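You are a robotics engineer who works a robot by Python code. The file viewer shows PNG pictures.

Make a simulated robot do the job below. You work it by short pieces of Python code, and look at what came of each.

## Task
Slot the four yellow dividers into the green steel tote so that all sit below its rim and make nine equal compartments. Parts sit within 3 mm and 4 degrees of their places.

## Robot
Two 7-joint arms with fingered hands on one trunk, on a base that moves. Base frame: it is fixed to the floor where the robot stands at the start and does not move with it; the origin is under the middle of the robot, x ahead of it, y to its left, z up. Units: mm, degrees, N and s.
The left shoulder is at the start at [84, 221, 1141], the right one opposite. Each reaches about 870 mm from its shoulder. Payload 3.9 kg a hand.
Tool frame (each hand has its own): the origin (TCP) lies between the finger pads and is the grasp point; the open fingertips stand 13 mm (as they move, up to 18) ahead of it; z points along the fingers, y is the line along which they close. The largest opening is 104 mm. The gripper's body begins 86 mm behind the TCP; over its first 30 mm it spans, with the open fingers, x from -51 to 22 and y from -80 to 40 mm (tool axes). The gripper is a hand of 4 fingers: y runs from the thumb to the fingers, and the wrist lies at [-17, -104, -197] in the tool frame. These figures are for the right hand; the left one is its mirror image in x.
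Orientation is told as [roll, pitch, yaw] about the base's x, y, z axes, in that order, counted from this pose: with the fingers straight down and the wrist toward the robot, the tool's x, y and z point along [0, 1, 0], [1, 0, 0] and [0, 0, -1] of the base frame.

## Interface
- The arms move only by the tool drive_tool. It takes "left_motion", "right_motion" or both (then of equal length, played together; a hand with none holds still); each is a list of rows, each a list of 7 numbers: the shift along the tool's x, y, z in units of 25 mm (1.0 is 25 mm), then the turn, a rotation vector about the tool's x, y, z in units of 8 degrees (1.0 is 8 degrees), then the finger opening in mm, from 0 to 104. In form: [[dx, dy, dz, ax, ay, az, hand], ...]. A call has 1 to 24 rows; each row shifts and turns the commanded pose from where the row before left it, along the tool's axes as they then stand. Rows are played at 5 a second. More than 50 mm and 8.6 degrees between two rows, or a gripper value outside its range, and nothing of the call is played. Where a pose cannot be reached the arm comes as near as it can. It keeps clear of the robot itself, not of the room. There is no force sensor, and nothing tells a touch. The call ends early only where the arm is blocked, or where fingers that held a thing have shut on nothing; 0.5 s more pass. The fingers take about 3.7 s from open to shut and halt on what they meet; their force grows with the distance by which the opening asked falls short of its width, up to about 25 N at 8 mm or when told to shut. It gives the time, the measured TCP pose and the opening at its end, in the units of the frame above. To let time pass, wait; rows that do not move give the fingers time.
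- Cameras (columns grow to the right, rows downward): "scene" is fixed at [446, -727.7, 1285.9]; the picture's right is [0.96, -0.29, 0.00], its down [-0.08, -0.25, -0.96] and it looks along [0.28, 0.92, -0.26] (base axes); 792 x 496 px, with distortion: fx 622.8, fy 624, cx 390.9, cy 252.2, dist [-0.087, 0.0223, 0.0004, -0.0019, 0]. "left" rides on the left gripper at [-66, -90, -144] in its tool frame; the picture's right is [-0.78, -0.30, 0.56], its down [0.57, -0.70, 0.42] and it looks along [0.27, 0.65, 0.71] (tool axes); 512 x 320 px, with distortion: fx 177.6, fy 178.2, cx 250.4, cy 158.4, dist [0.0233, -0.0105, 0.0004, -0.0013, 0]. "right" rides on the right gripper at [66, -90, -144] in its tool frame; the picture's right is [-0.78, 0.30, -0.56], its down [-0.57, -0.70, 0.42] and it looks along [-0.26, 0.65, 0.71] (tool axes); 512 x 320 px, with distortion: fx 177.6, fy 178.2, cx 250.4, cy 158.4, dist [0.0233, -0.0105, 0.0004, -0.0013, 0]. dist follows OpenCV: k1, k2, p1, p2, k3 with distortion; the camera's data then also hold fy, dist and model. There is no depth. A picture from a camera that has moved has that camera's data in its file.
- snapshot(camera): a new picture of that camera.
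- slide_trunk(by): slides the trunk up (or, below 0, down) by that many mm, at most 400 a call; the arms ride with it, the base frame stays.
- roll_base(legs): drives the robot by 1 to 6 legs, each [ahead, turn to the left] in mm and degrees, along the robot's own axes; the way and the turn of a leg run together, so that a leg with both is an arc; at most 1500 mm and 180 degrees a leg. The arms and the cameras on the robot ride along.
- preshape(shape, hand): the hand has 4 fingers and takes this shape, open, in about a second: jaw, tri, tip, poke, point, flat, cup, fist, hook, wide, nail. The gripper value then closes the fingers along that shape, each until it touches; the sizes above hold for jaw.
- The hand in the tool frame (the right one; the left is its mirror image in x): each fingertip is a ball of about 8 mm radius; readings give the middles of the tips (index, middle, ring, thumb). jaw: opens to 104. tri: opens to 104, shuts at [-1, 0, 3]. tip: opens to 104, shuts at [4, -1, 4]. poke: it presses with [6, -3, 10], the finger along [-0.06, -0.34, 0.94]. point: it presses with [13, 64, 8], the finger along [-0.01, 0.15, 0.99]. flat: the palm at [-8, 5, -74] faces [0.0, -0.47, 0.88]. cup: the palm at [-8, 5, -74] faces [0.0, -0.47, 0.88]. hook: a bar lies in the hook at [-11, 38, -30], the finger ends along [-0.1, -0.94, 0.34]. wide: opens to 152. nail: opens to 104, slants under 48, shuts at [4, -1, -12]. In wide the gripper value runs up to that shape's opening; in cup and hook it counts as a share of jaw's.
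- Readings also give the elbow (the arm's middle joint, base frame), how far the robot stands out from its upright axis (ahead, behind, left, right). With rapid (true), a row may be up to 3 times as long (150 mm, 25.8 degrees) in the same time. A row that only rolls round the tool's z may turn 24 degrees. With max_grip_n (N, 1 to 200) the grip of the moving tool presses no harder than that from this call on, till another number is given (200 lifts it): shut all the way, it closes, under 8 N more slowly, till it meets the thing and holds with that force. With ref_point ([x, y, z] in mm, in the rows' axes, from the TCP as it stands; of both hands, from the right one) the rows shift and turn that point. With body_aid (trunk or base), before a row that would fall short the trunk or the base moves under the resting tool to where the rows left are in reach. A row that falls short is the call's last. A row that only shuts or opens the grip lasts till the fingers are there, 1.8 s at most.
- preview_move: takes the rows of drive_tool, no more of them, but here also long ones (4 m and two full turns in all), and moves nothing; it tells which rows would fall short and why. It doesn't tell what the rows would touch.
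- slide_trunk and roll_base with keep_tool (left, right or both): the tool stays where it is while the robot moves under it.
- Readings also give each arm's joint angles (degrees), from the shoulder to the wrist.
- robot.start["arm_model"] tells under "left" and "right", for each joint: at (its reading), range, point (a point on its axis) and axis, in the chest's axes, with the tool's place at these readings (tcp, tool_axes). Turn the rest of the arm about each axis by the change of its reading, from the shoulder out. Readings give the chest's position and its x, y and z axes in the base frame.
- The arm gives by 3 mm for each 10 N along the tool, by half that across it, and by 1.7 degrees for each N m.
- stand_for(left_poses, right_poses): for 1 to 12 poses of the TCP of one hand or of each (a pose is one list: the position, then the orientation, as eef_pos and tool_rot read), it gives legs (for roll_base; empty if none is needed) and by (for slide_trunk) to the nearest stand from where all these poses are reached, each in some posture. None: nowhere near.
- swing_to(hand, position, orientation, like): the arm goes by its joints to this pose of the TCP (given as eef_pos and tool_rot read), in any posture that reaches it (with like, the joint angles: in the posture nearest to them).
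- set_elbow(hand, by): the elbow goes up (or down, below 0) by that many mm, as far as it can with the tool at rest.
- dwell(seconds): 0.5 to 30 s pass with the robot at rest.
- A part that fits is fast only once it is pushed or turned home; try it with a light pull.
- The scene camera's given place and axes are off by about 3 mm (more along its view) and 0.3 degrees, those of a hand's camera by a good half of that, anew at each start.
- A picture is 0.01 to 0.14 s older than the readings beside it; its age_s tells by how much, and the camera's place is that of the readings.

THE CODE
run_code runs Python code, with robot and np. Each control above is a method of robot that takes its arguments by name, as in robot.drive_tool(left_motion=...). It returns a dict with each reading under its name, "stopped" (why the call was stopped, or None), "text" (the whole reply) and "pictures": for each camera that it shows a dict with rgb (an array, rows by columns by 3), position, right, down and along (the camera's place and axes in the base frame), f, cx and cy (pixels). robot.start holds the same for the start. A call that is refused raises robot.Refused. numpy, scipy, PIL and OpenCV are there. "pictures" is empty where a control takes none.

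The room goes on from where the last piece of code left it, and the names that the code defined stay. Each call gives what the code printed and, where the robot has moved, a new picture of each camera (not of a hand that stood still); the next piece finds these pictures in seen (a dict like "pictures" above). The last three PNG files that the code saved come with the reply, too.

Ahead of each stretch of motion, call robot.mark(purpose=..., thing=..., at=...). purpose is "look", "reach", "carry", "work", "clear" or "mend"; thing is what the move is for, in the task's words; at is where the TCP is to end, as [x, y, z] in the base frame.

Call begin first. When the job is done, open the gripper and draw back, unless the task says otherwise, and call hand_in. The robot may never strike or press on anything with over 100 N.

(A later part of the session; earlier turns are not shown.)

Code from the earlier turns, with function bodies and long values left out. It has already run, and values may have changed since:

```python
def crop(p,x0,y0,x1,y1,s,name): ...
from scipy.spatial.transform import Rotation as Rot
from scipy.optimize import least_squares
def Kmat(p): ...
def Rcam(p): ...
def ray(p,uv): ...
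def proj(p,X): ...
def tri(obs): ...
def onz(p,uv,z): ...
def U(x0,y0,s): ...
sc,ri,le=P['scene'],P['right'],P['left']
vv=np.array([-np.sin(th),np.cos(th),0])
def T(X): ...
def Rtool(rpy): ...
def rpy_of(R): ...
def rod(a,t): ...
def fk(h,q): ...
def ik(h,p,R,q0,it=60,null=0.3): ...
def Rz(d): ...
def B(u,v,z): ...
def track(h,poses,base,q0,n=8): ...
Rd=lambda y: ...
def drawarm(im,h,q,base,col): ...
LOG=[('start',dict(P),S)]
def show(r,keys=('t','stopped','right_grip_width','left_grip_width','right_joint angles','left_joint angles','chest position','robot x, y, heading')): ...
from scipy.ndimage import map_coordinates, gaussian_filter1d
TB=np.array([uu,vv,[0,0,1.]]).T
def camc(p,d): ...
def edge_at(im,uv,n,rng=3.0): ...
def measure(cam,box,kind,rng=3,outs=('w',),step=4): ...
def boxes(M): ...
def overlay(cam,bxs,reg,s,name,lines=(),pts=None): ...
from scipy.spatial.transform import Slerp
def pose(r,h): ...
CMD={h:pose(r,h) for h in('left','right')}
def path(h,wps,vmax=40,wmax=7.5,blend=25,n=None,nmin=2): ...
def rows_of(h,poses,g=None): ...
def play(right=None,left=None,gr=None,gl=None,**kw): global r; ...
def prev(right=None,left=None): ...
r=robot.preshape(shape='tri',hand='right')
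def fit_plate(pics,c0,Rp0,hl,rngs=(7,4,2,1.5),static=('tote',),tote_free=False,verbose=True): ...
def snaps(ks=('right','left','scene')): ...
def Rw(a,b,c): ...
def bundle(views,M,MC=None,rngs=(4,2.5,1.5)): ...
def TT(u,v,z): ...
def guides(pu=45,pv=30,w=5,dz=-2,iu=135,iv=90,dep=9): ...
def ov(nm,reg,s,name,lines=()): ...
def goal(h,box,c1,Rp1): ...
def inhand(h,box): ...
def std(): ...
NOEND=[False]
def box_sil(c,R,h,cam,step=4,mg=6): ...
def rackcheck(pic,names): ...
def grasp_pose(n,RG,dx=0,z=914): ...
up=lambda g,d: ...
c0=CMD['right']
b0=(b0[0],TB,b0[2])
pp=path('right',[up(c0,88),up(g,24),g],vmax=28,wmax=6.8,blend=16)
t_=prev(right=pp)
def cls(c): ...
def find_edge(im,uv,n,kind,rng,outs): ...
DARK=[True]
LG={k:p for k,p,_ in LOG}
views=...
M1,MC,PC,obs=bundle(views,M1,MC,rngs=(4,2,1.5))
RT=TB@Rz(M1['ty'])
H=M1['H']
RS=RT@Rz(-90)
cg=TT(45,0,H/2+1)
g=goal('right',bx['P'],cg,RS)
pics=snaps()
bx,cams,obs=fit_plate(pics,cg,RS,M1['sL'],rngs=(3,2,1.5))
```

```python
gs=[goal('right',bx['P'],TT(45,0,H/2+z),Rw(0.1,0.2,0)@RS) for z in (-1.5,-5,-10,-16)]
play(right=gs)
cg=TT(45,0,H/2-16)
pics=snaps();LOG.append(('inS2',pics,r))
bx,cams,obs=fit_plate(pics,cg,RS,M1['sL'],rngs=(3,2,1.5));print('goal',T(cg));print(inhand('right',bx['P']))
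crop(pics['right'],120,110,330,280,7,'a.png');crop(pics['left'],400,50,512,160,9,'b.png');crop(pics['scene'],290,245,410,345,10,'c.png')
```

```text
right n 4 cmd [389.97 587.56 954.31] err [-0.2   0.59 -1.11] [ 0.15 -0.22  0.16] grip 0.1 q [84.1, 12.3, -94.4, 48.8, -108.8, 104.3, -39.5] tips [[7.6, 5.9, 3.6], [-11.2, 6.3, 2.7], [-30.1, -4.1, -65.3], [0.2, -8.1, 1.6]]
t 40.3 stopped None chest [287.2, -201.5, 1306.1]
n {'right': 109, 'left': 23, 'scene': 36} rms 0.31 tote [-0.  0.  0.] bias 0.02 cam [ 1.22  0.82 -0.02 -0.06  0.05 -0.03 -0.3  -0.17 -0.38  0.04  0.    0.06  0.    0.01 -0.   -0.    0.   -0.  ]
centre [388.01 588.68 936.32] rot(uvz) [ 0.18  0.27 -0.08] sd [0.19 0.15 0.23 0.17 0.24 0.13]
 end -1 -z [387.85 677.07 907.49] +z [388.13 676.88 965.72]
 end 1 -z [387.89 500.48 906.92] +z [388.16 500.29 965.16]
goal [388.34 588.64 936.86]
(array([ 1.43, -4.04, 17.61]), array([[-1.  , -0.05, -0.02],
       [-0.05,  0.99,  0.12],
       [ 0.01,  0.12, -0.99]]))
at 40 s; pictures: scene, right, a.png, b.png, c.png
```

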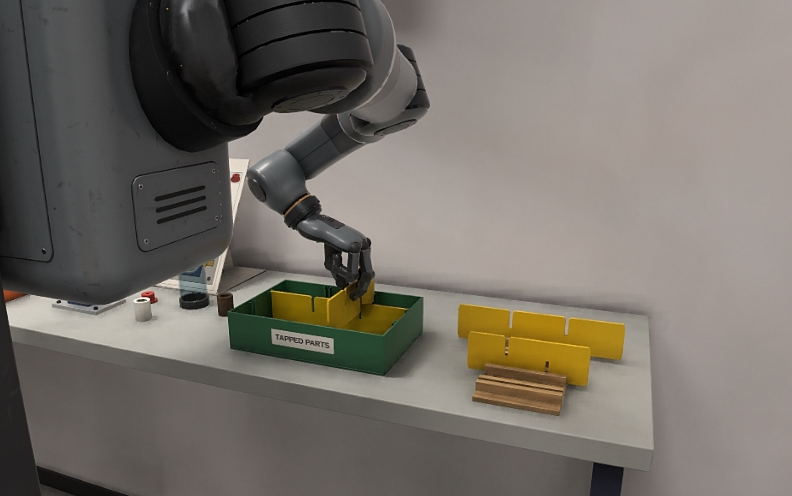

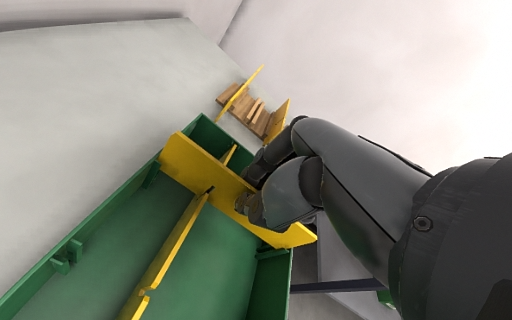

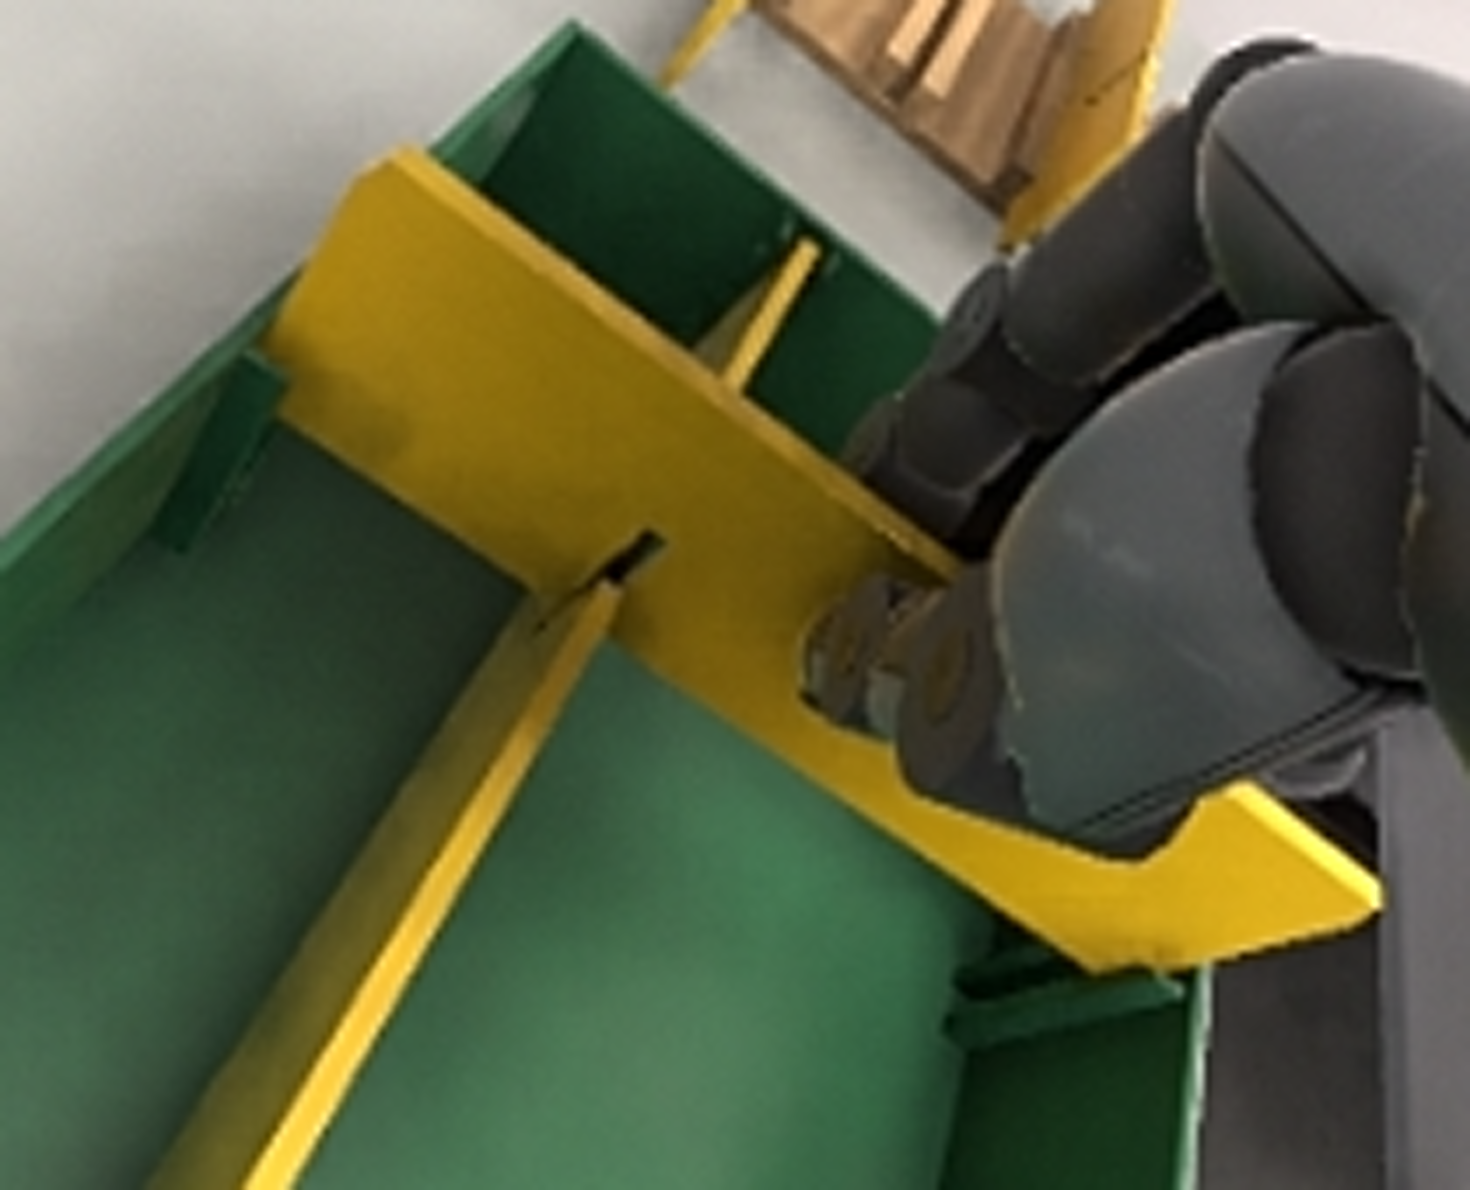

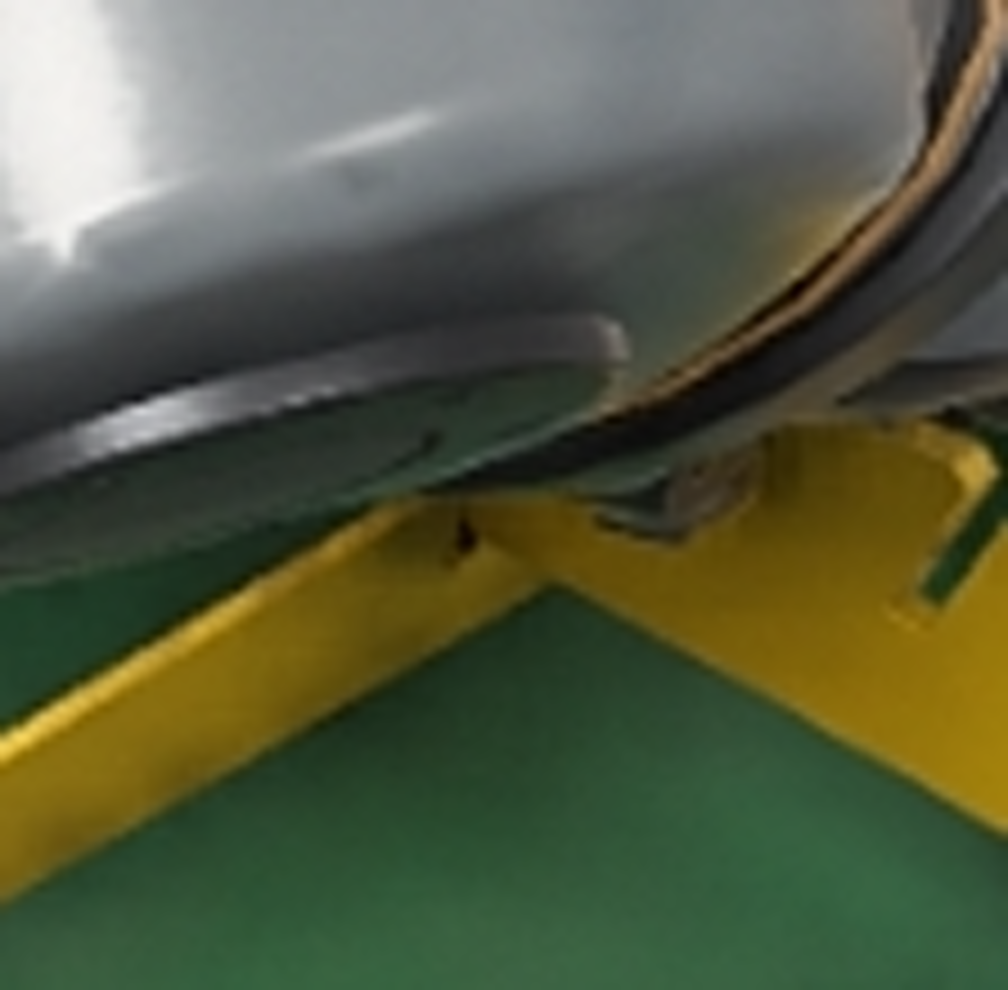

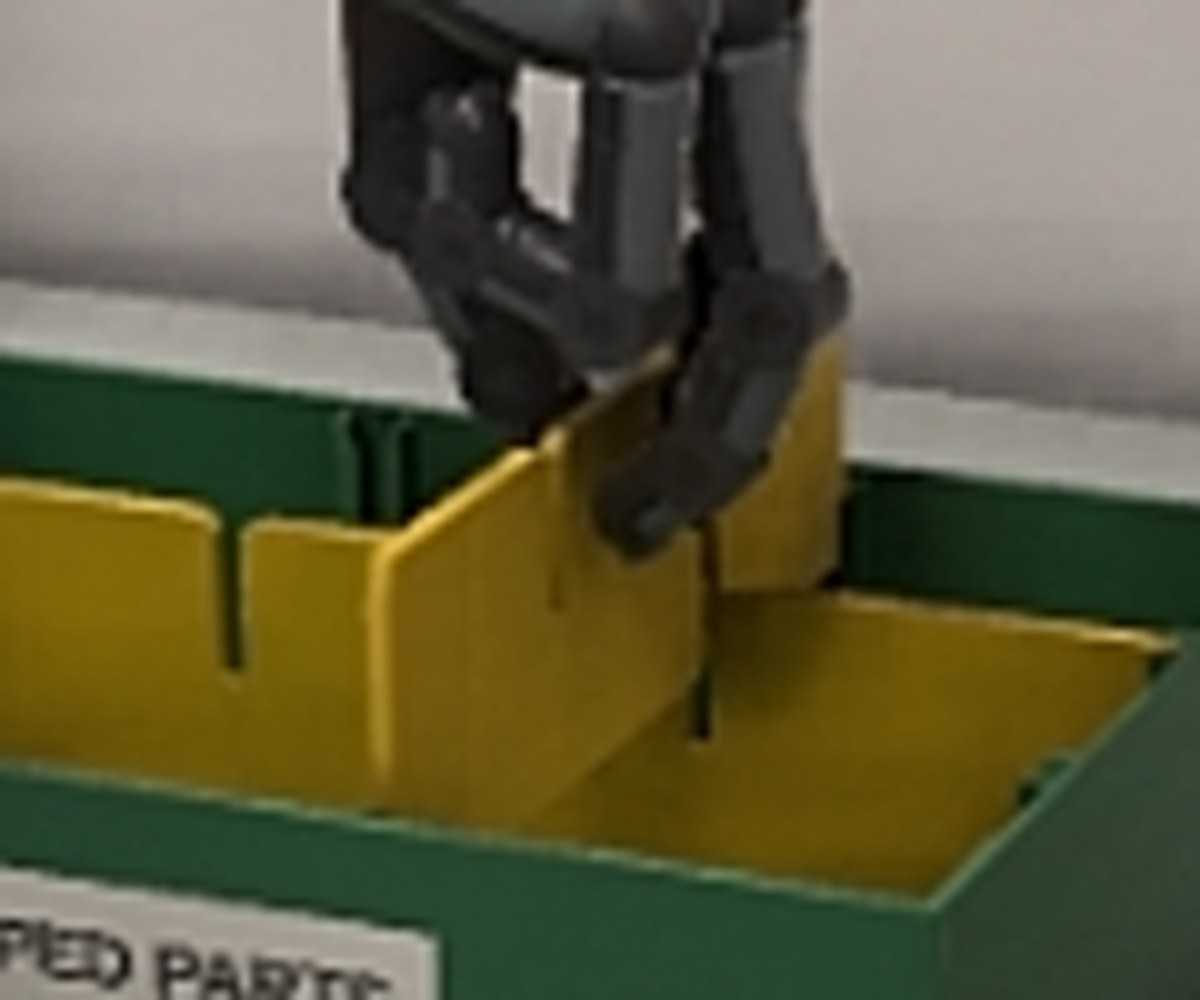

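```python
cg=TT(45,0,H/2-63)
g=goal('right',bx['P'],cg,Rw(0.1,0.2,0)@RS)
pp=path('right',[g],vmax=10);t_=prev(right=pp);assert 'every row is in reach' in t_['text']
rel=Rcam(cams['right'])@(bx['P'][0]-cams['right']['position'])
play(right=pp)
pics=snaps();LOG.append(('downS2',pics,r))
NOEND[0]=True
bx,cams,obs=fit_plate(pics,cg+[0,0,2],RS,M1['sL'],rngs=(2,1.5),tote_free=True);print('goal',T(cg))
NOEND[0]=False
print('rigid',T(cams['right']['position']+Rcam(cams['right']).T@rel))
crop(pics['right'],100,70,330,280,6,'a.png');crop(pics['scene'],215,235,435,390,6,'c.png')
```

```text
every row is in reach
right fingertips at the last pose, as now bent (base frame): [[679.0, 222.0, 904.0], [669.0, 208.0, 906.0], [643.0, 204.0, 972.0], [664.0, 225.0, 905.0]]
right n 7 cmd [390.28 587.56 907.85] err [-2.22  0.65  1.55] [ 0.33 -0.15  0.09] grip 0.1 q [80.2, 7.4, -96.1, 41.0, -110.7, 100.3, -40.7] tips [[7.6, 5.9, 3.6], [-11.2, 6.3, 2.7], [-30.1, -4.1, -65.3], [0.2, -8.1, 1.6]]
t 42.0 stopped None chest [286.2, -201.1, 1305.3]
n {'right': 47, 'left': 19, 'scene': 5} rms 0.33 tote [-0.11  0.24  0.  ] bias -0.01 cam [-1.04  1.4  -0.33 -0.05 -0.03 -0.01  0.94 -0.38 -0.04  0.    0.04 -0.    0.    0.    0.   -0.    0.    0.  ]
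centre [386.62 604.06 894.53] rot(uvz) [-0.09  0.56 -0.2 ] sd [ 0.48 15.18  0.78  0.9   0.49  0.78]
 end -1 -z [386.5  692.3  865.27] +z [387.06 692.4  923.5 ]
 end 1 -z [386.17 515.71 865.56] +z [386.74 515.81 923.79]
goal [388.34 588.64 889.86]
rigid [387.19 591.19 893.11]
at 42 s; pictures: scene, right, a.png, c.png
```

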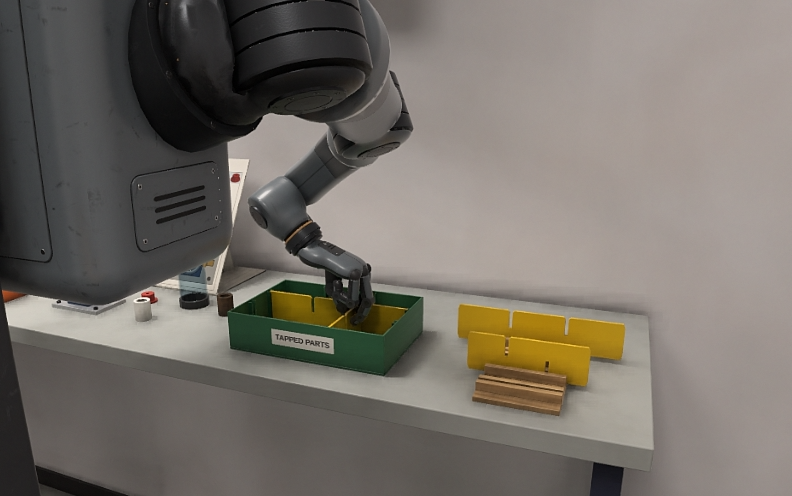

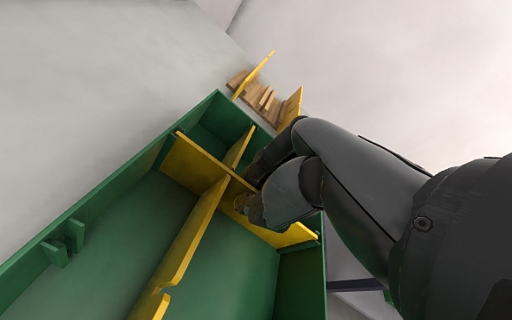

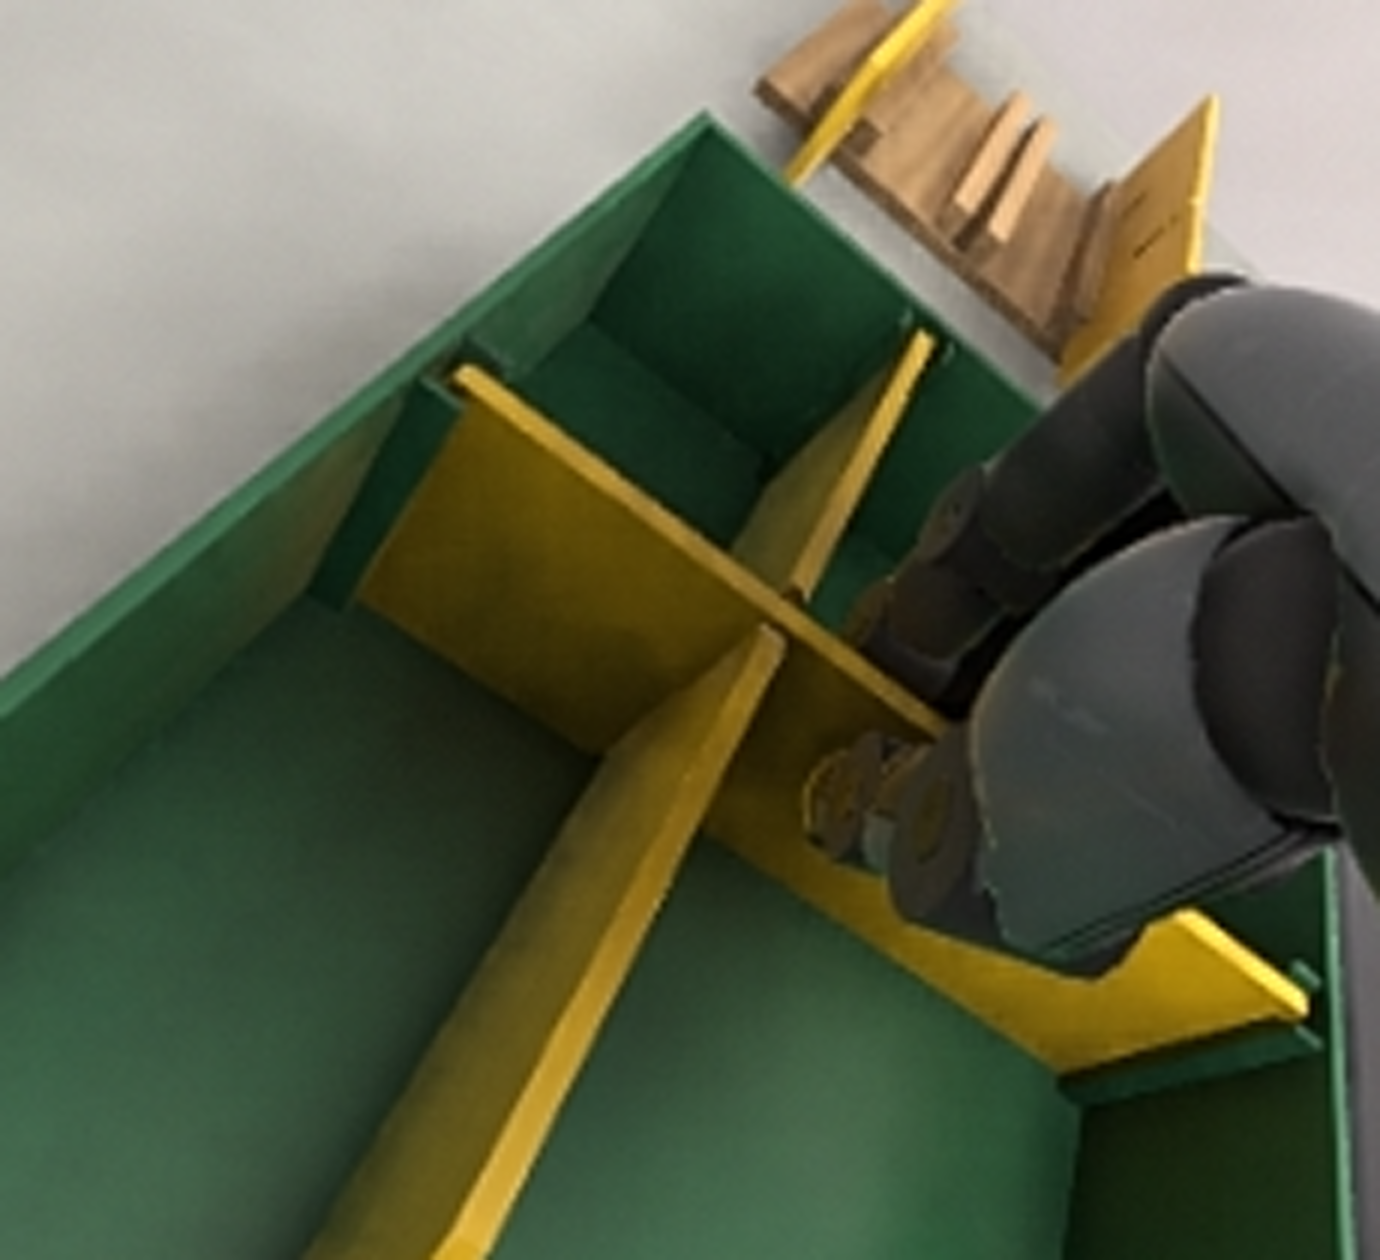

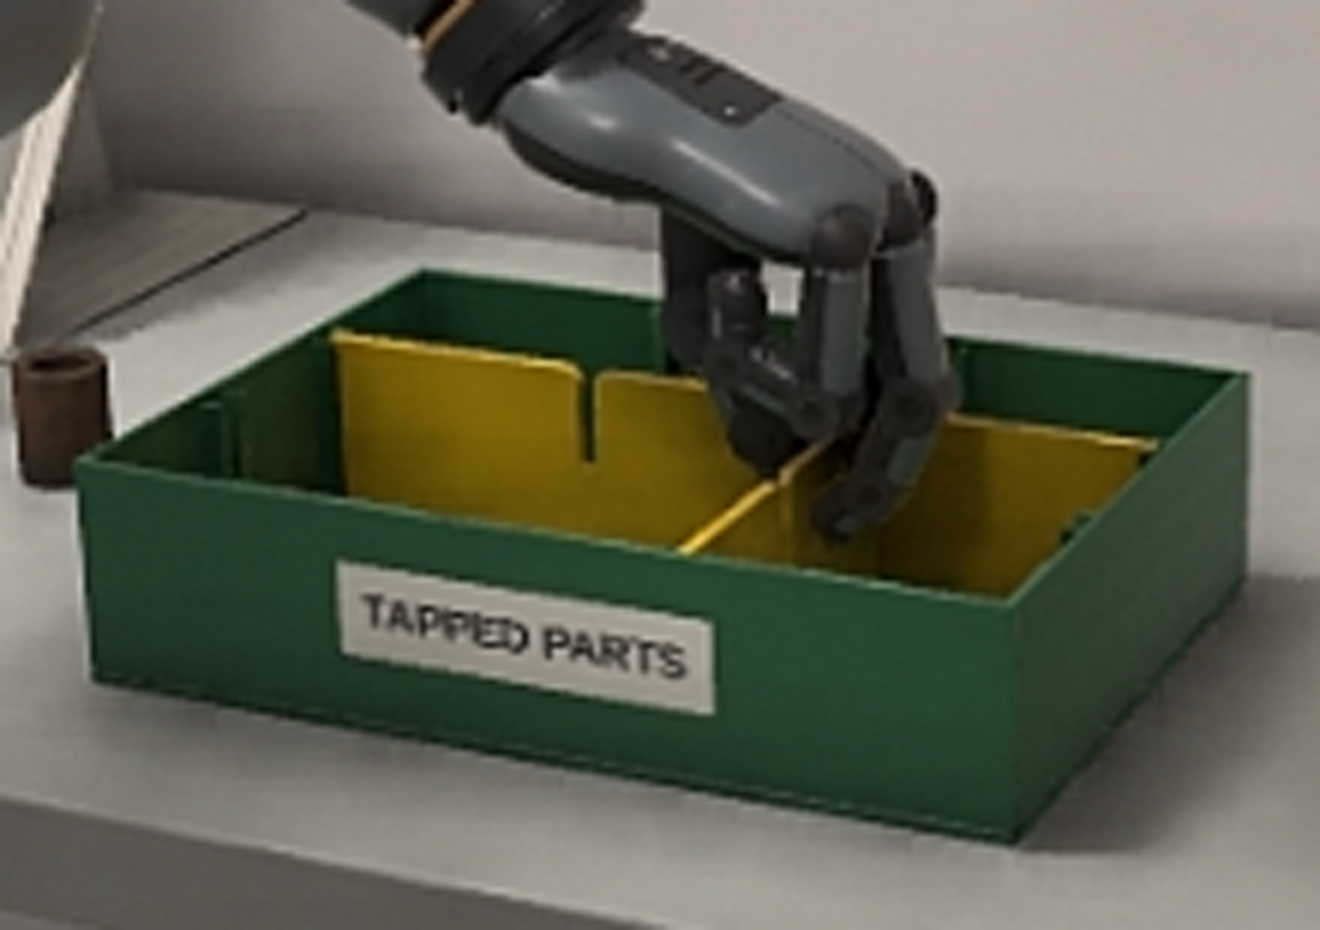

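```python
RACK={'S1':(681.5,551.5),'L1':(681.4,660.9)}
def grasp_pose(n,RG,dx=0,z=914): 
    pin=np.array([-0.8,-1.2,2.7])
    return B(RACK[n][0]+dx+1.0,RACK[n][1]-0.8,z-2.7)-RG@pin,RG
RG=Rw(7,0,0)@Rd(3.5)
gp=grasp_pose('S1',RG,-1)
b0=(B(*RACK['S1'],898.5),TB,None);RS=RT@Rz(90)
g=goal.__call__ if False else None
def goal2(c0,box,c1,Rp1):
    c,Rp,_=box;D=Rp1@Rp.T;p,R=c0;return c1+D@(p-c),D@R
g=goal2(gp,b0,TT(-45,0,H/2+9),RS);c0=CMD['right']
prev(right=[up(c0,70),up(gp,70),gp,up(gp,90),up(g,20),up(g,-72)])
def qnow(h): return np.array(r[h+'_joint angles'],float)
def chest(): return np.array(r['chest position']),np.array(r['chest axes']).T
def ikw(h,g,q0):
    c,Rb=chest();return ik(h,Rb.T@(g[0]-c),Rb.T@g[1],q0,it=100)
qa=ikw('right',up(c0,110),qnow('right'))[0];qb=ikw('right',up(gp,100),[35,88,-67,110,45,-35,60])[0];print(qa,qb)
c,Rb=chest()
for s in np.linspace(0,1,11):
    x,R,pts,_=fk('right',qa+(qb-qa)*s);print(T(Rb@x+c),T(Rb@R[:,2]),'cam',T(Rb@(x+R@[66,-90,-144])+c),'elbow',T(Rb@pts[3]+c))
print(ikw('right',g,[57,38,-66,82,96,-54,-48])[:3])
```

```text
every row is in reach
right fingertips at the last pose, as now bent (base frame): [[589.0, 275.0, 902.0], [599.0, 290.0, 903.0], [625.0, 295.0, 970.0], [604.0, 273.0, 902.0]]
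[ 100.88   15.33 -112.55   55.98  -84.35   98.85  -38.71] [ 16.7   96.95 -47.13 125.88  27.23 -33.71  72.95]
[ 390.28  587.57 1017.9 ] [ 0.12 -0.01 -0.99] cam [ 280.41  650.27 1149.02] elbow [ 513.95  395.98 1359.28]
[346.55 545.87 966.36] [-0.29 -0.07 -0.96] cam [ 315.59  639.22 1119.73] elbow [ 564.65  402.31 1331.15]
[302.99 522.7  959.38] [-0.6   0.01 -0.8 ] cam [ 360.46  625.77 1098.19] elbow [ 615.79  397.29 1303.02]
[279.44 528.12 981.43] [-0.75  0.21 -0.62] cam [ 410.89  606.07 1080.65] elbow [ 665.63  381.17 1277.73]
[ 287.96  556.94 1013.06] [-0.73  0.45 -0.52] cam [ 460.25  578.4  1068.3 ] elbow [ 712.47  355.11 1257.93]
[ 329.71  594.69 1039.24] [-0.57  0.63 -0.52] cam [ 503.27  545.41 1064.59] elbow [ 754.69  321.15 1245.89]
[ 396.66  625.83 1052.82] [-0.38  0.7  -0.61] cam [ 538.04  512.45 1071.61] elbow [ 790.88  282.01 1243.21]
[ 476.16  639.46 1053.46] [-0.2   0.65 -0.73] cam [ 565.53  484.55 1088.21] elbow [ 819.9   240.92 1250.71]
[ 555.54  631.04 1044.5 ] [-0.08  0.51 -0.86] cam [ 587.7   464.15 1110.12] elbow [ 840.98  201.34 1268.24]
[ 625.37  600.88 1030.12] [-0.02  0.32 -0.95] cam [ 605.84  450.64 1131.29] elbow [ 853.72  166.63 1294.72]
[ 680.65  551.53 1014.17] [-0.    0.12 -0.99] cam [ 620.27  440.82 1145.66] elbow [ 858.13  139.79 1328.14]
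(array([ 51.59,  30.13, -50.6 ,  85.18,  87.91, -62.71, -45.61]), np.float64(4.553791589166194e-13), np.float64(52.29143935449146))
at 42 s; pictures: scene
```

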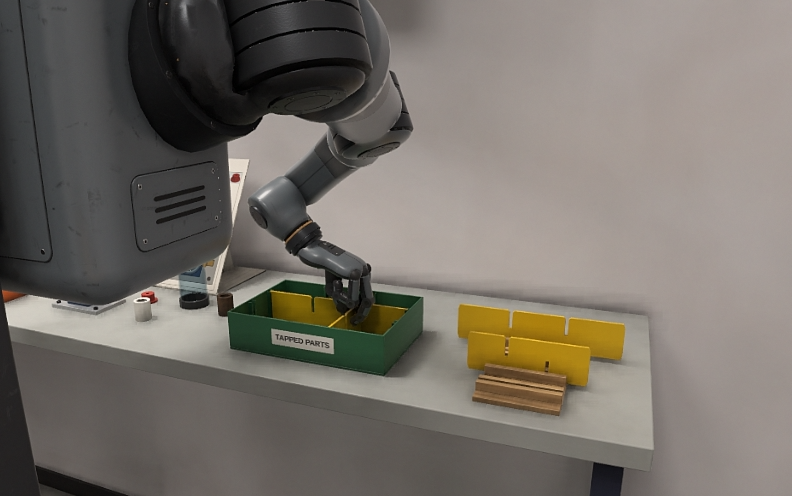

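```python
def scan(h,g,q0):
    c,Rb=chest();p=Rb.T@(g[0]-c);R=Rb.T@g[1];q=np.array(q0,float)
    for j3 in range(-90,31,15):
        def f(z):
            x,Rx,_,_=fk(h,np.r_[z[:2],j3,z[2:]]);return np.r_[(x-p)/5,np.degrees(Rot.from_matrix(R@Rx.T).as_rotvec())]
        s=least_squares(f,np.r_[q[:2],q[3:]]);q=np.r_[s.x[:2],j3,s.x[2:]]
        print(q.round(),round(s.cost,1),T(Rb@fk(h,q)[2][3]+c).round())
scan('right',g,[80,38,-90,82,-84,54,-228]);print()
scan('right',up(g,-72),[80,38,-90,82,-84,54,-228]);print()
scan('right',gp,[55,96,-90,117,-150,25,-100])
_c=CMD['right']
p1=path('right',[up(c0,70),up(gp,70),gp],n=9);CMD['right']=gp
p2=path('right',[up(gp,88),up(g,24),g],n=14);CMD['right']=_c
t_=prev(right=p1+p2+[up(g,-72)]);print({k:v for k,v in t_.items() if k!='pictures'})
```

```text
[  72.   37.  -90.   66.  -42.   45. -259.] 0.0 [ 660.  380. 1259.]
[  64.   35.  -75.   64.  -58.   52. -254.] 0.0 [ 660.  369. 1224.]
[  57.   31.  -60.   62.  -73.   59. -250.] 0.0 [ 653.  357. 1189.]
[  50.   25.  -45.   62.  -88.   67. -249.] 0.0 [ 637.  342. 1156.]
[  44.   18.  -30.   61. -103.   75. -250.] 0.0 [ 612.  326. 1127.]
[  40.    9.  -15.   62. -118.   83. -253.] 0.0 [ 579.  310. 1105.]
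[  37.   -2.    0.   64. -135.   91. -258.] 0.0 [ 538.  294. 1092.]
[  37.  -13.   15.   66. -151.   97. -264.] 0.0 [ 493.  280. 1092.]
[  39.  -23.   30.   70. -167.  101. -272.] 0.0 [ 450.  270. 1104.]

[  65.   31.  -90.   56.  -41.   44. -267.] 0.0 [ 638.  373. 1214.]
[  58.   29.  -75.   54.  -58.   50. -262.] 0.0 [ 637.  360. 1185.]
[  52.   25.  -60.   53.  -74.   56. -259.] 0.0 [ 630.  345. 1158.]
[  46.   20.  -45.   52.  -89.   63. -258.] 0.0 [ 616.  331. 1133.]
[  41.   14.  -30.   52. -104.   70. -259.] 0.0 [ 596.  315. 1111.]
[  38.    6.  -15.   53. -120.   77. -262.] 0.0 [ 569.  300. 1095.]
[  36.   -2.    0.   54. -135.   83. -266.] 0.0 [ 537.  286. 1086.]
[  35.  -11.   15.   57. -151.   88. -271.] 0.0 [ 501.  275. 1085.]
[  37.  -20.   30.   60. -165.   92. -278.] 0.0 [ 465.  267. 1093.]

[  59.   89.  -90.  106. -146.   24. -108.] 0.0 [ 839.  214. 1334.]
[  46.   89.  -75.  105. -142.   25. -117.] 0.0 [ 845.  199. 1315.]
[  33.   87.  -60.  104. -138.   27. -125.] 0.0 [ 849.  184. 1295.]
[  20.   84.  -45.  104. -135.   29. -134.] 0.0 [ 851.  167. 1269.]
[   9.   78.  -30.  103. -133.   33. -145.] 0.0 [ 849.  145. 1234.]
[  -1.   66.  -15.  102. -133.   39. -158.] 0.0 [ 834.  119. 1182.]
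[  -7.   48.    0.  102. -136.   48. -175.] 0.0 [ 787.   92. 1110.]
[  -7.   24.   15.  103. -145.   59. -195.] 0.0 [ 695.   85. 1042.]
[  -1.    0.   30.  106. -155.   67. -215.] 0.0 [ 588.  110. 1016.]
every row is in reach
right fingertips at the last pose, as now bent (base frame): [[589.0, 276.0, 902.0], [599.0, 290.0, 903.0], [625.0, 295.0, 969.0], [604.0, 273.0, 902.0]]
{'stopped': None, 'text': 'every row is in reach\nright fingertips at the last pose, as now bent (base frame): [[589.0, 276.0, 902.0], [599.0, 290.0, 903.0], [625.0, 295.0, 969.0], [604.0, 273.0, 902.0]]', 'every row is in reach': '', 'right fingertips at the last pose, as now bent (base frame)': [[589.0, 276.0, 902.0], [599.0, 290.0, 903.0], [625.0, 295.0, 969.0], [604.0, 273.0, 902.0]]}
at 42 s; pictures: scene
```

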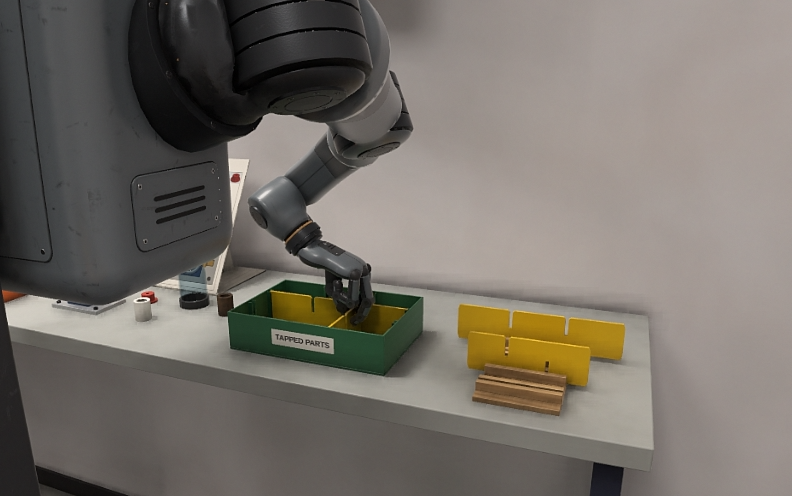

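```python
def mid(a,b,sp,sr): return a[0]+(b[0]-a[0])*sp,Slerp([0,1],Rot.from_matrix([a[1],b[1]]))(sr).as_matrix()
for lift in (88,110):
  for sp,sr in((.5,.5),(.3,.6),(.15,.5),(.6,.4)):
    _c=CMD['right']
    p1=path('right',[up(c0,70),up(gp,70),gp],n=9);CMD['right']=gp
    p2=path('right',[up(gp,lift),mid(up(gp,lift),up(g,lift-64),sp,sr),up(g,lift-64),g],n=14);CMD['right']=_c
    print(lift,sp,sr);t_=prev(right=p1+p2+[up(g,-72)])
```

```text
88 0.5 0.5
every row is in reach
right fingertips at the last pose, as now bent (base frame): [[589.0, 276.0, 902.0], [599.0, 290.0, 903.0], [625.0, 295.0, 969.0], [604.0, 273.0, 902.0]]
88 0.3 0.6
right hand would fall short: row 14, 15, 16, 17 (row 14: joint 7 at its end (1 is at the shoulder); short by 9.0 mm and 6.0 degrees; another posture of the arm reaches the last pose; with body_aid the robot looks for a place from which the rows are in reach)
right fingertips at the last pose, as now bent (base frame): [[589.0, 275.0, 902.0], [599.0, 290.0, 903.0], [625.0, 295.0, 969.0], [605.0, 273.0, 902.0]]
88 0.15 0.5
right hand would fall short: row 14, 15, 16, 17, 18 (row 14: joint 7 at its end (1 is at the shoulder); short by 12.0 mm and 10.0 degrees; another posture of the arm reaches the last pose; with body_aid the robot looks for a place from which the rows are in reach)
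right fingertips at the last pose, as now bent (base frame): [[589.0, 276.0, 902.0], [599.0, 290.0, 903.0], [625.0, 295.0, 970.0], [605.0, 273.0, 902.0]]
88 0.6 0.4
every row is in reach
right fingertips at the last pose, as now bent (base frame): [[589.0, 276.0, 902.0], [599.0, 290.0, 903.0], [625.0, 295.0, 969.0], [604.0, 273.0, 902.0]]
110 0.5 0.5
right hand would fall short: row 16, 17, 18, 19, 20, 21, 22, 23, 24 (row 16: joint 7 at its end (1 is at the shoulder); short by 32.0 mm and 9.0 degrees; another posture of the arm reaches the last pose; with body_aid the robot looks for a place from which the rows are in reach)
right fingertips at the last pose, as now bent (base frame): [[589.0, 276.0, 902.0], [599.0, 290.0, 903.0], [625.0, 295.0, 969.0], [605.0, 273.0, 902.0]]
110 0.3 0.6
right hand would fall short: row 14, 15, 16, 17, 18, 19, 20, 21, 22, 23 (row 14: joint 7 at its end (1 is at the shoulder); short by 10.0 mm and 6.0 degrees; another posture of the arm reaches the last pose; with body_aid the robot looks for a place from which the rows are in reach)
right fingertips at the last pose, as now bent (base frame): [[589.0, 275.0, 902.0], [599.0, 290.0, 903.0], [624.0, 295.0, 969.0], [604.0, 273.0, 902.0]]
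110 0.15 0.5
right hand would fall short: row 14, 15, 16, 17, 18, 19, 20, 21, 22, 23, 24 (row 14: joint 7 at its end (1 is at the shoulder); short by 9.0 mm and 9.0 degrees; another posture of the arm reaches the last pose; with body_aid the robot looks for a place from which the rows are in reach)
right fingertips at the last pose, as now bent (base frame): [[589.0, 276.0, 902.0], [599.0, 290.0, 903.0], [625.0, 295.0, 969.0], [605.0, 273.0, 902.0]]
110 0.6 0.4
every row is in reach
right fingertips at the last pose, as now bent (base frame): [[589.0, 276.0, 902.0], [599.0, 290.0, 903.0], [625.0, 295.0, 969.0], [604.0, 273.0, 902.0]]
at 42 s; pictures: scene
```

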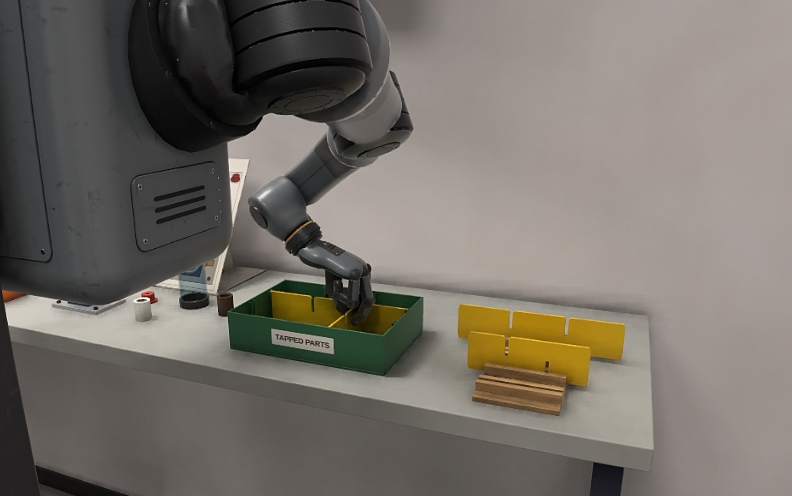

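```python
robot.mark(purpose='clear',thing='first short yellow divider',at=up(c0,120)[0].tolist())
play(right=[c0],gr=[22])
assert r['right_grip_width']>15
play(right=path('right',[up(c0,120)],vmax=40))
robot.mark(purpose='reach',thing='second short yellow divider',at=gp[0].tolist())
e=up(gp,100)
r=robot.swing_to(hand='right',position=e[0].tolist(),orientation=rpy_of(e[1]).tolist(),like=[28,95,-58,120,38,-34,65])
show(r);CMD['right']=e
p,R=pose(r,'right');print(T(p-e[0]),np.degrees(Rot.from_matrix(R@e[1].T).as_rotvec()))
pics=snaps();LOG.append(('preS1',pics,r))
crop(pics['left'],300,0,512,245,5,'b.png');crop(pics['scene'],215,235,435,390,6,'c.png')
```

```text
right n 1 cmd [390.28 587.56 907.85] err [ 0.2   1.29 -1.05] [ 0.23 -0.15  0.08] grip 23.0 q [80.0, 7.3, -96.2, 40.9, -110.7, 100.2, -40.7] tips [[8.5, 18.2, 3.9], [-11.2, 18.1, 3.2], [-30.3, -7.1, -55.2], [0.5, -20.1, 2.4]]
t 43.5 stopped None chest [287.0, -201.5, 1306.5]
right n 5 cmd [ 390.28  587.56 1027.85] err [-0.7  -0.95  0.75] [ 0.23 -0.15  0.08] grip 23.0 q [95.6, 17.8, -100.3, 56.8, -96.3, 105.9, -38.6] tips [[8.5, 18.2, 3.9], [-11.2, 18.1, 3.2], [-30.5, -6.7, -54.2], [0.5, -20.1, 2.4]]
t 45.1 stopped None chest [286.9, -199.9, 1305.5]
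right uvz [ 680.46  552.43 1015.5 ] rot [-0.2, -7.1, 55.1] tips [[8.5, 18.2, 3.9], [-10.9, 19.7, 4.3], [-30.5, -6.7, -54.2], [0.5, -20.1, 2.4]]
left uvz [ 103.57  561.04 1107.6 ] rot [0.0, 0.0, 52.1] tips [[-12.1, 59.2, 2.0], [11.6, 60.0, 3.6], [35.1, 60.1, 0.1], [-0.3, -60.1, 0.5]]
{'t': 48.6, 'stopped': None, 'right_grip_width': 23.0, 'left_grip_width': 103.5, 'right_joint angles': [21.7, 98.8, -52.6, 126.3, 26.5, -32.4, 75.3], 'left_joint angles': [18.7, 44.6, -13.3, 128.2, 32.8, -94.1, 39.0], 'chest position': [286.6, -202.8, 1302.3], 'robot x, y, heading': [286.2, -204.0, 52.1]}
[-0.16  0.92  1.38] [ 0.22  0.12 -0.1 ]
at 49 s; pictures: scene, right, b.png, c.png
```

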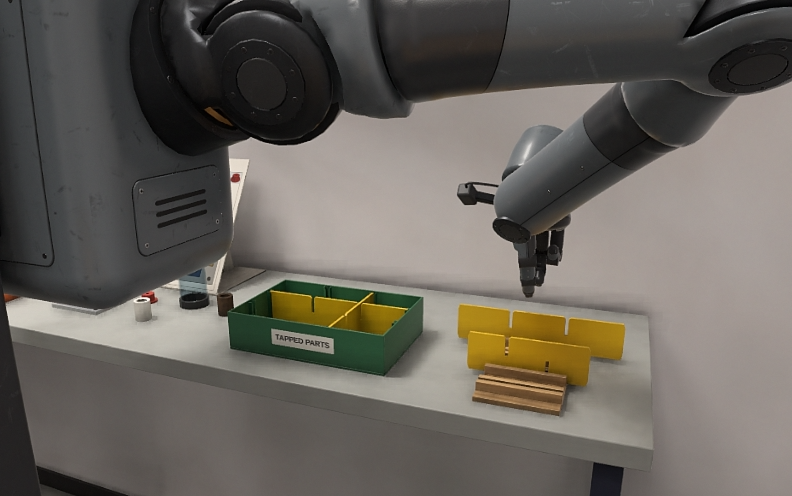

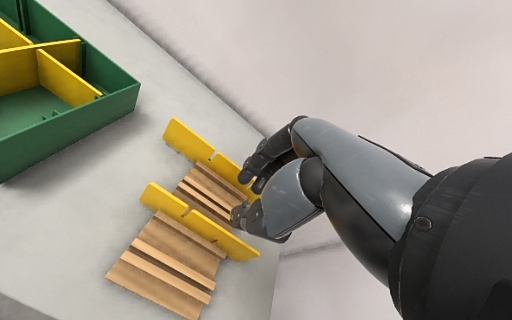

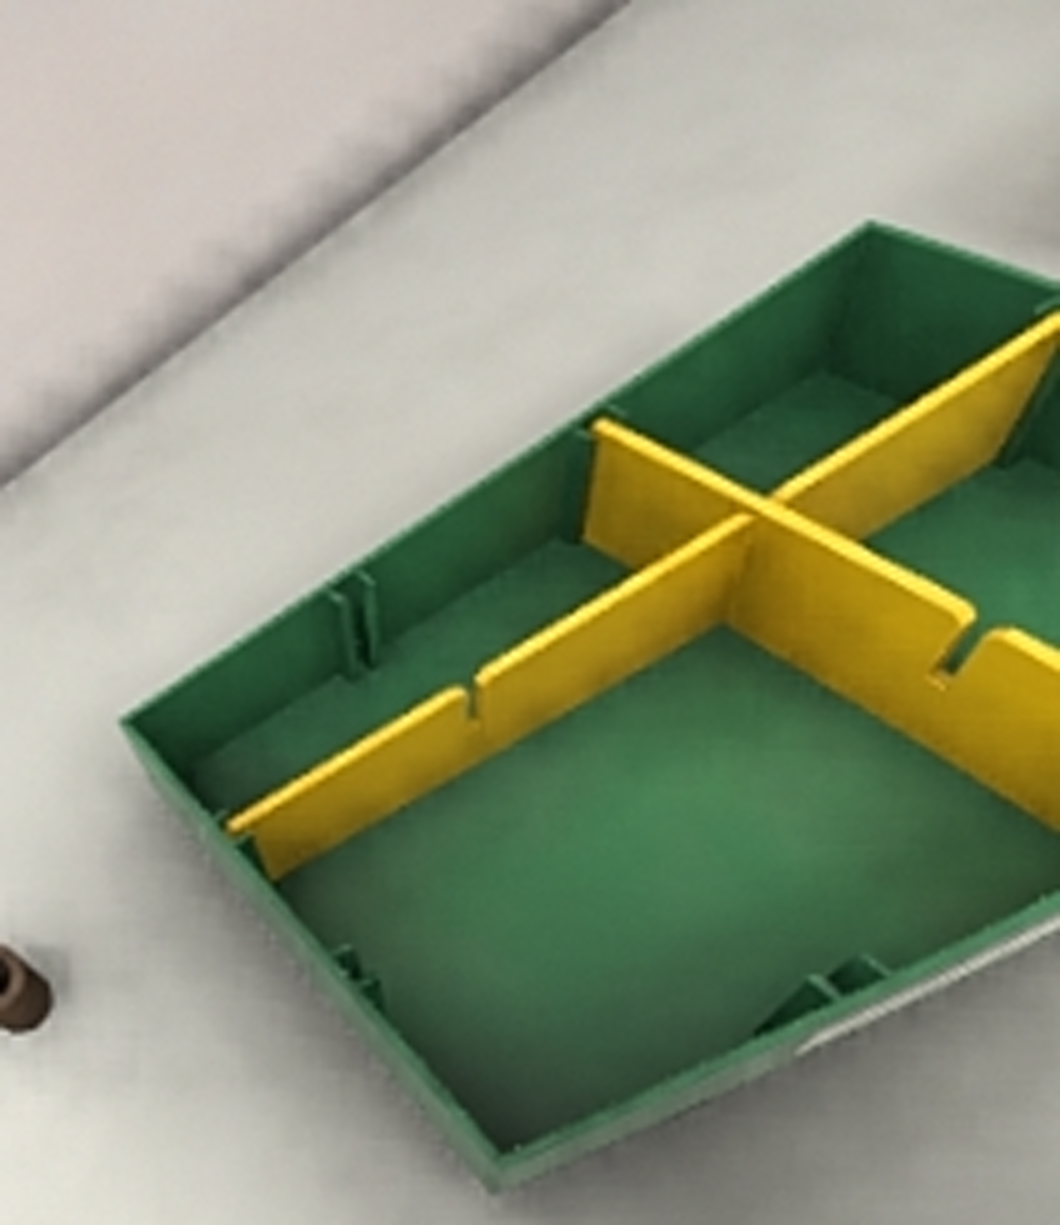

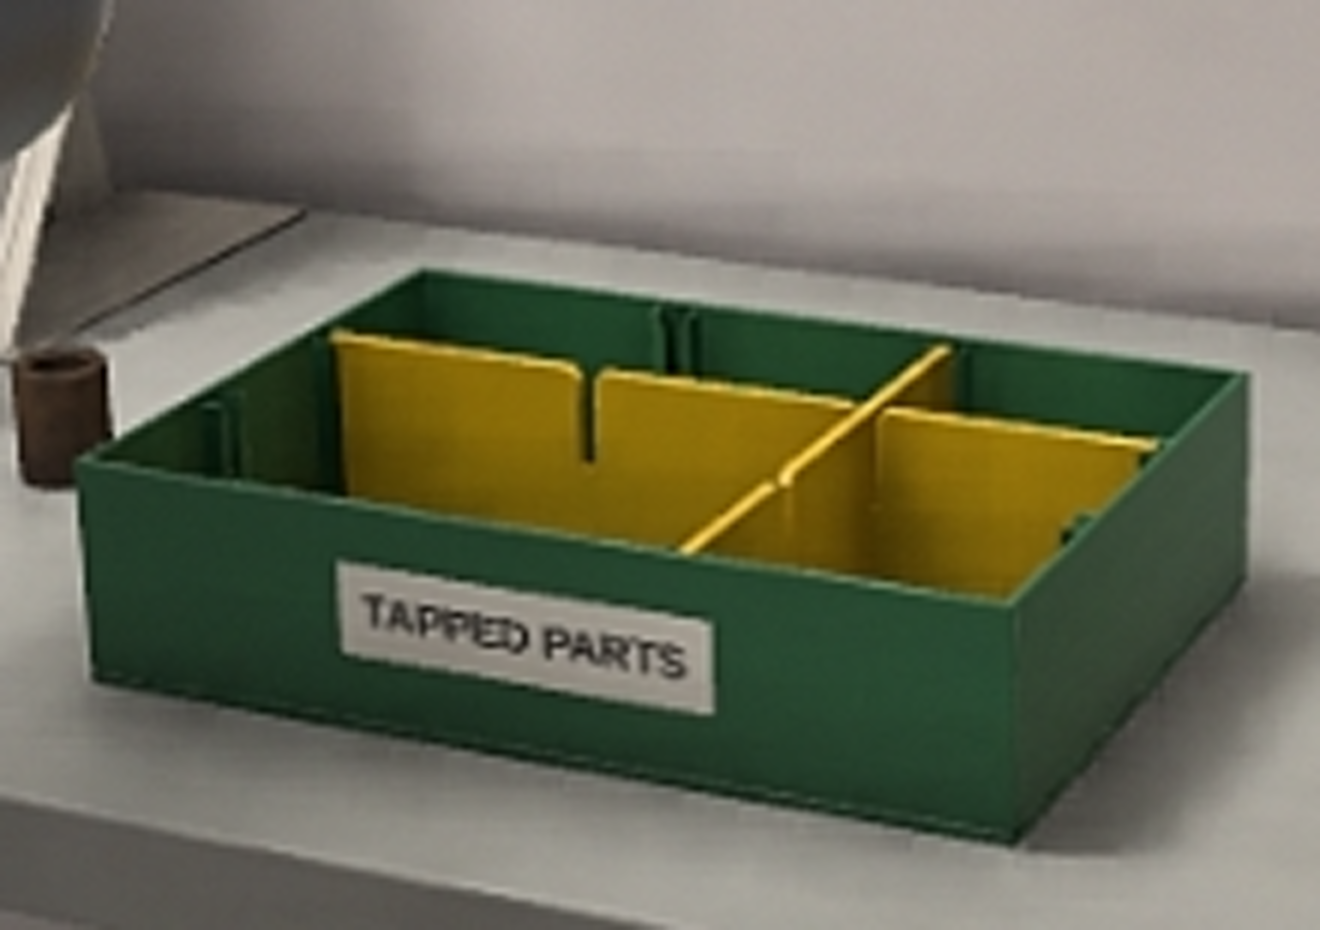

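```python
def onv(cam,uv,v):
    o,d=ray(cam,uv);return T(o+d*(v-o@vv)/(d@vv))
cs=camc(sc,MC['scene']);a=U(215,235,6)
print('ring knuckle',onv(cs,a(820,440),555),'mid tip',onv(cs,a(835,543),577),'plate notch',onv(cs,a(778,476),558.6))
gp=grasp_pose('S1',RG,-1)
pp=path('right',[gp],vmax=28)
play(right=pp,gr=22)
pics=snaps(('right','scene'));LOG.append(('atS1',pics,r))
crop(pics['right'],70,60,330,280,5,'a.png')
```

```text
ring knuckle [402.35 555.   935.92] mid tip [395.85 577.   897.48] plate notch [388.03 558.6  922.49]
right n 6 cmd [680.63 551.51 914.12] err [ 0.82  0.17 -0.22] [-0.    0.23 -0.1 ] grip 23.0 q [14.0, 82.9, -54.1, 113.7, 9.9, -30.7, 78.1] tips [[8.5, 18.2, 3.9], [-10.9, 19.7, 4.3], [-30.5, -6.7, -54.2], [0.5, -20.1, 2.4]]
t 50.2 stopped None chest [286.6, -202.7, 1302.5]
at 50 s; pictures: scene, right, a.png
```

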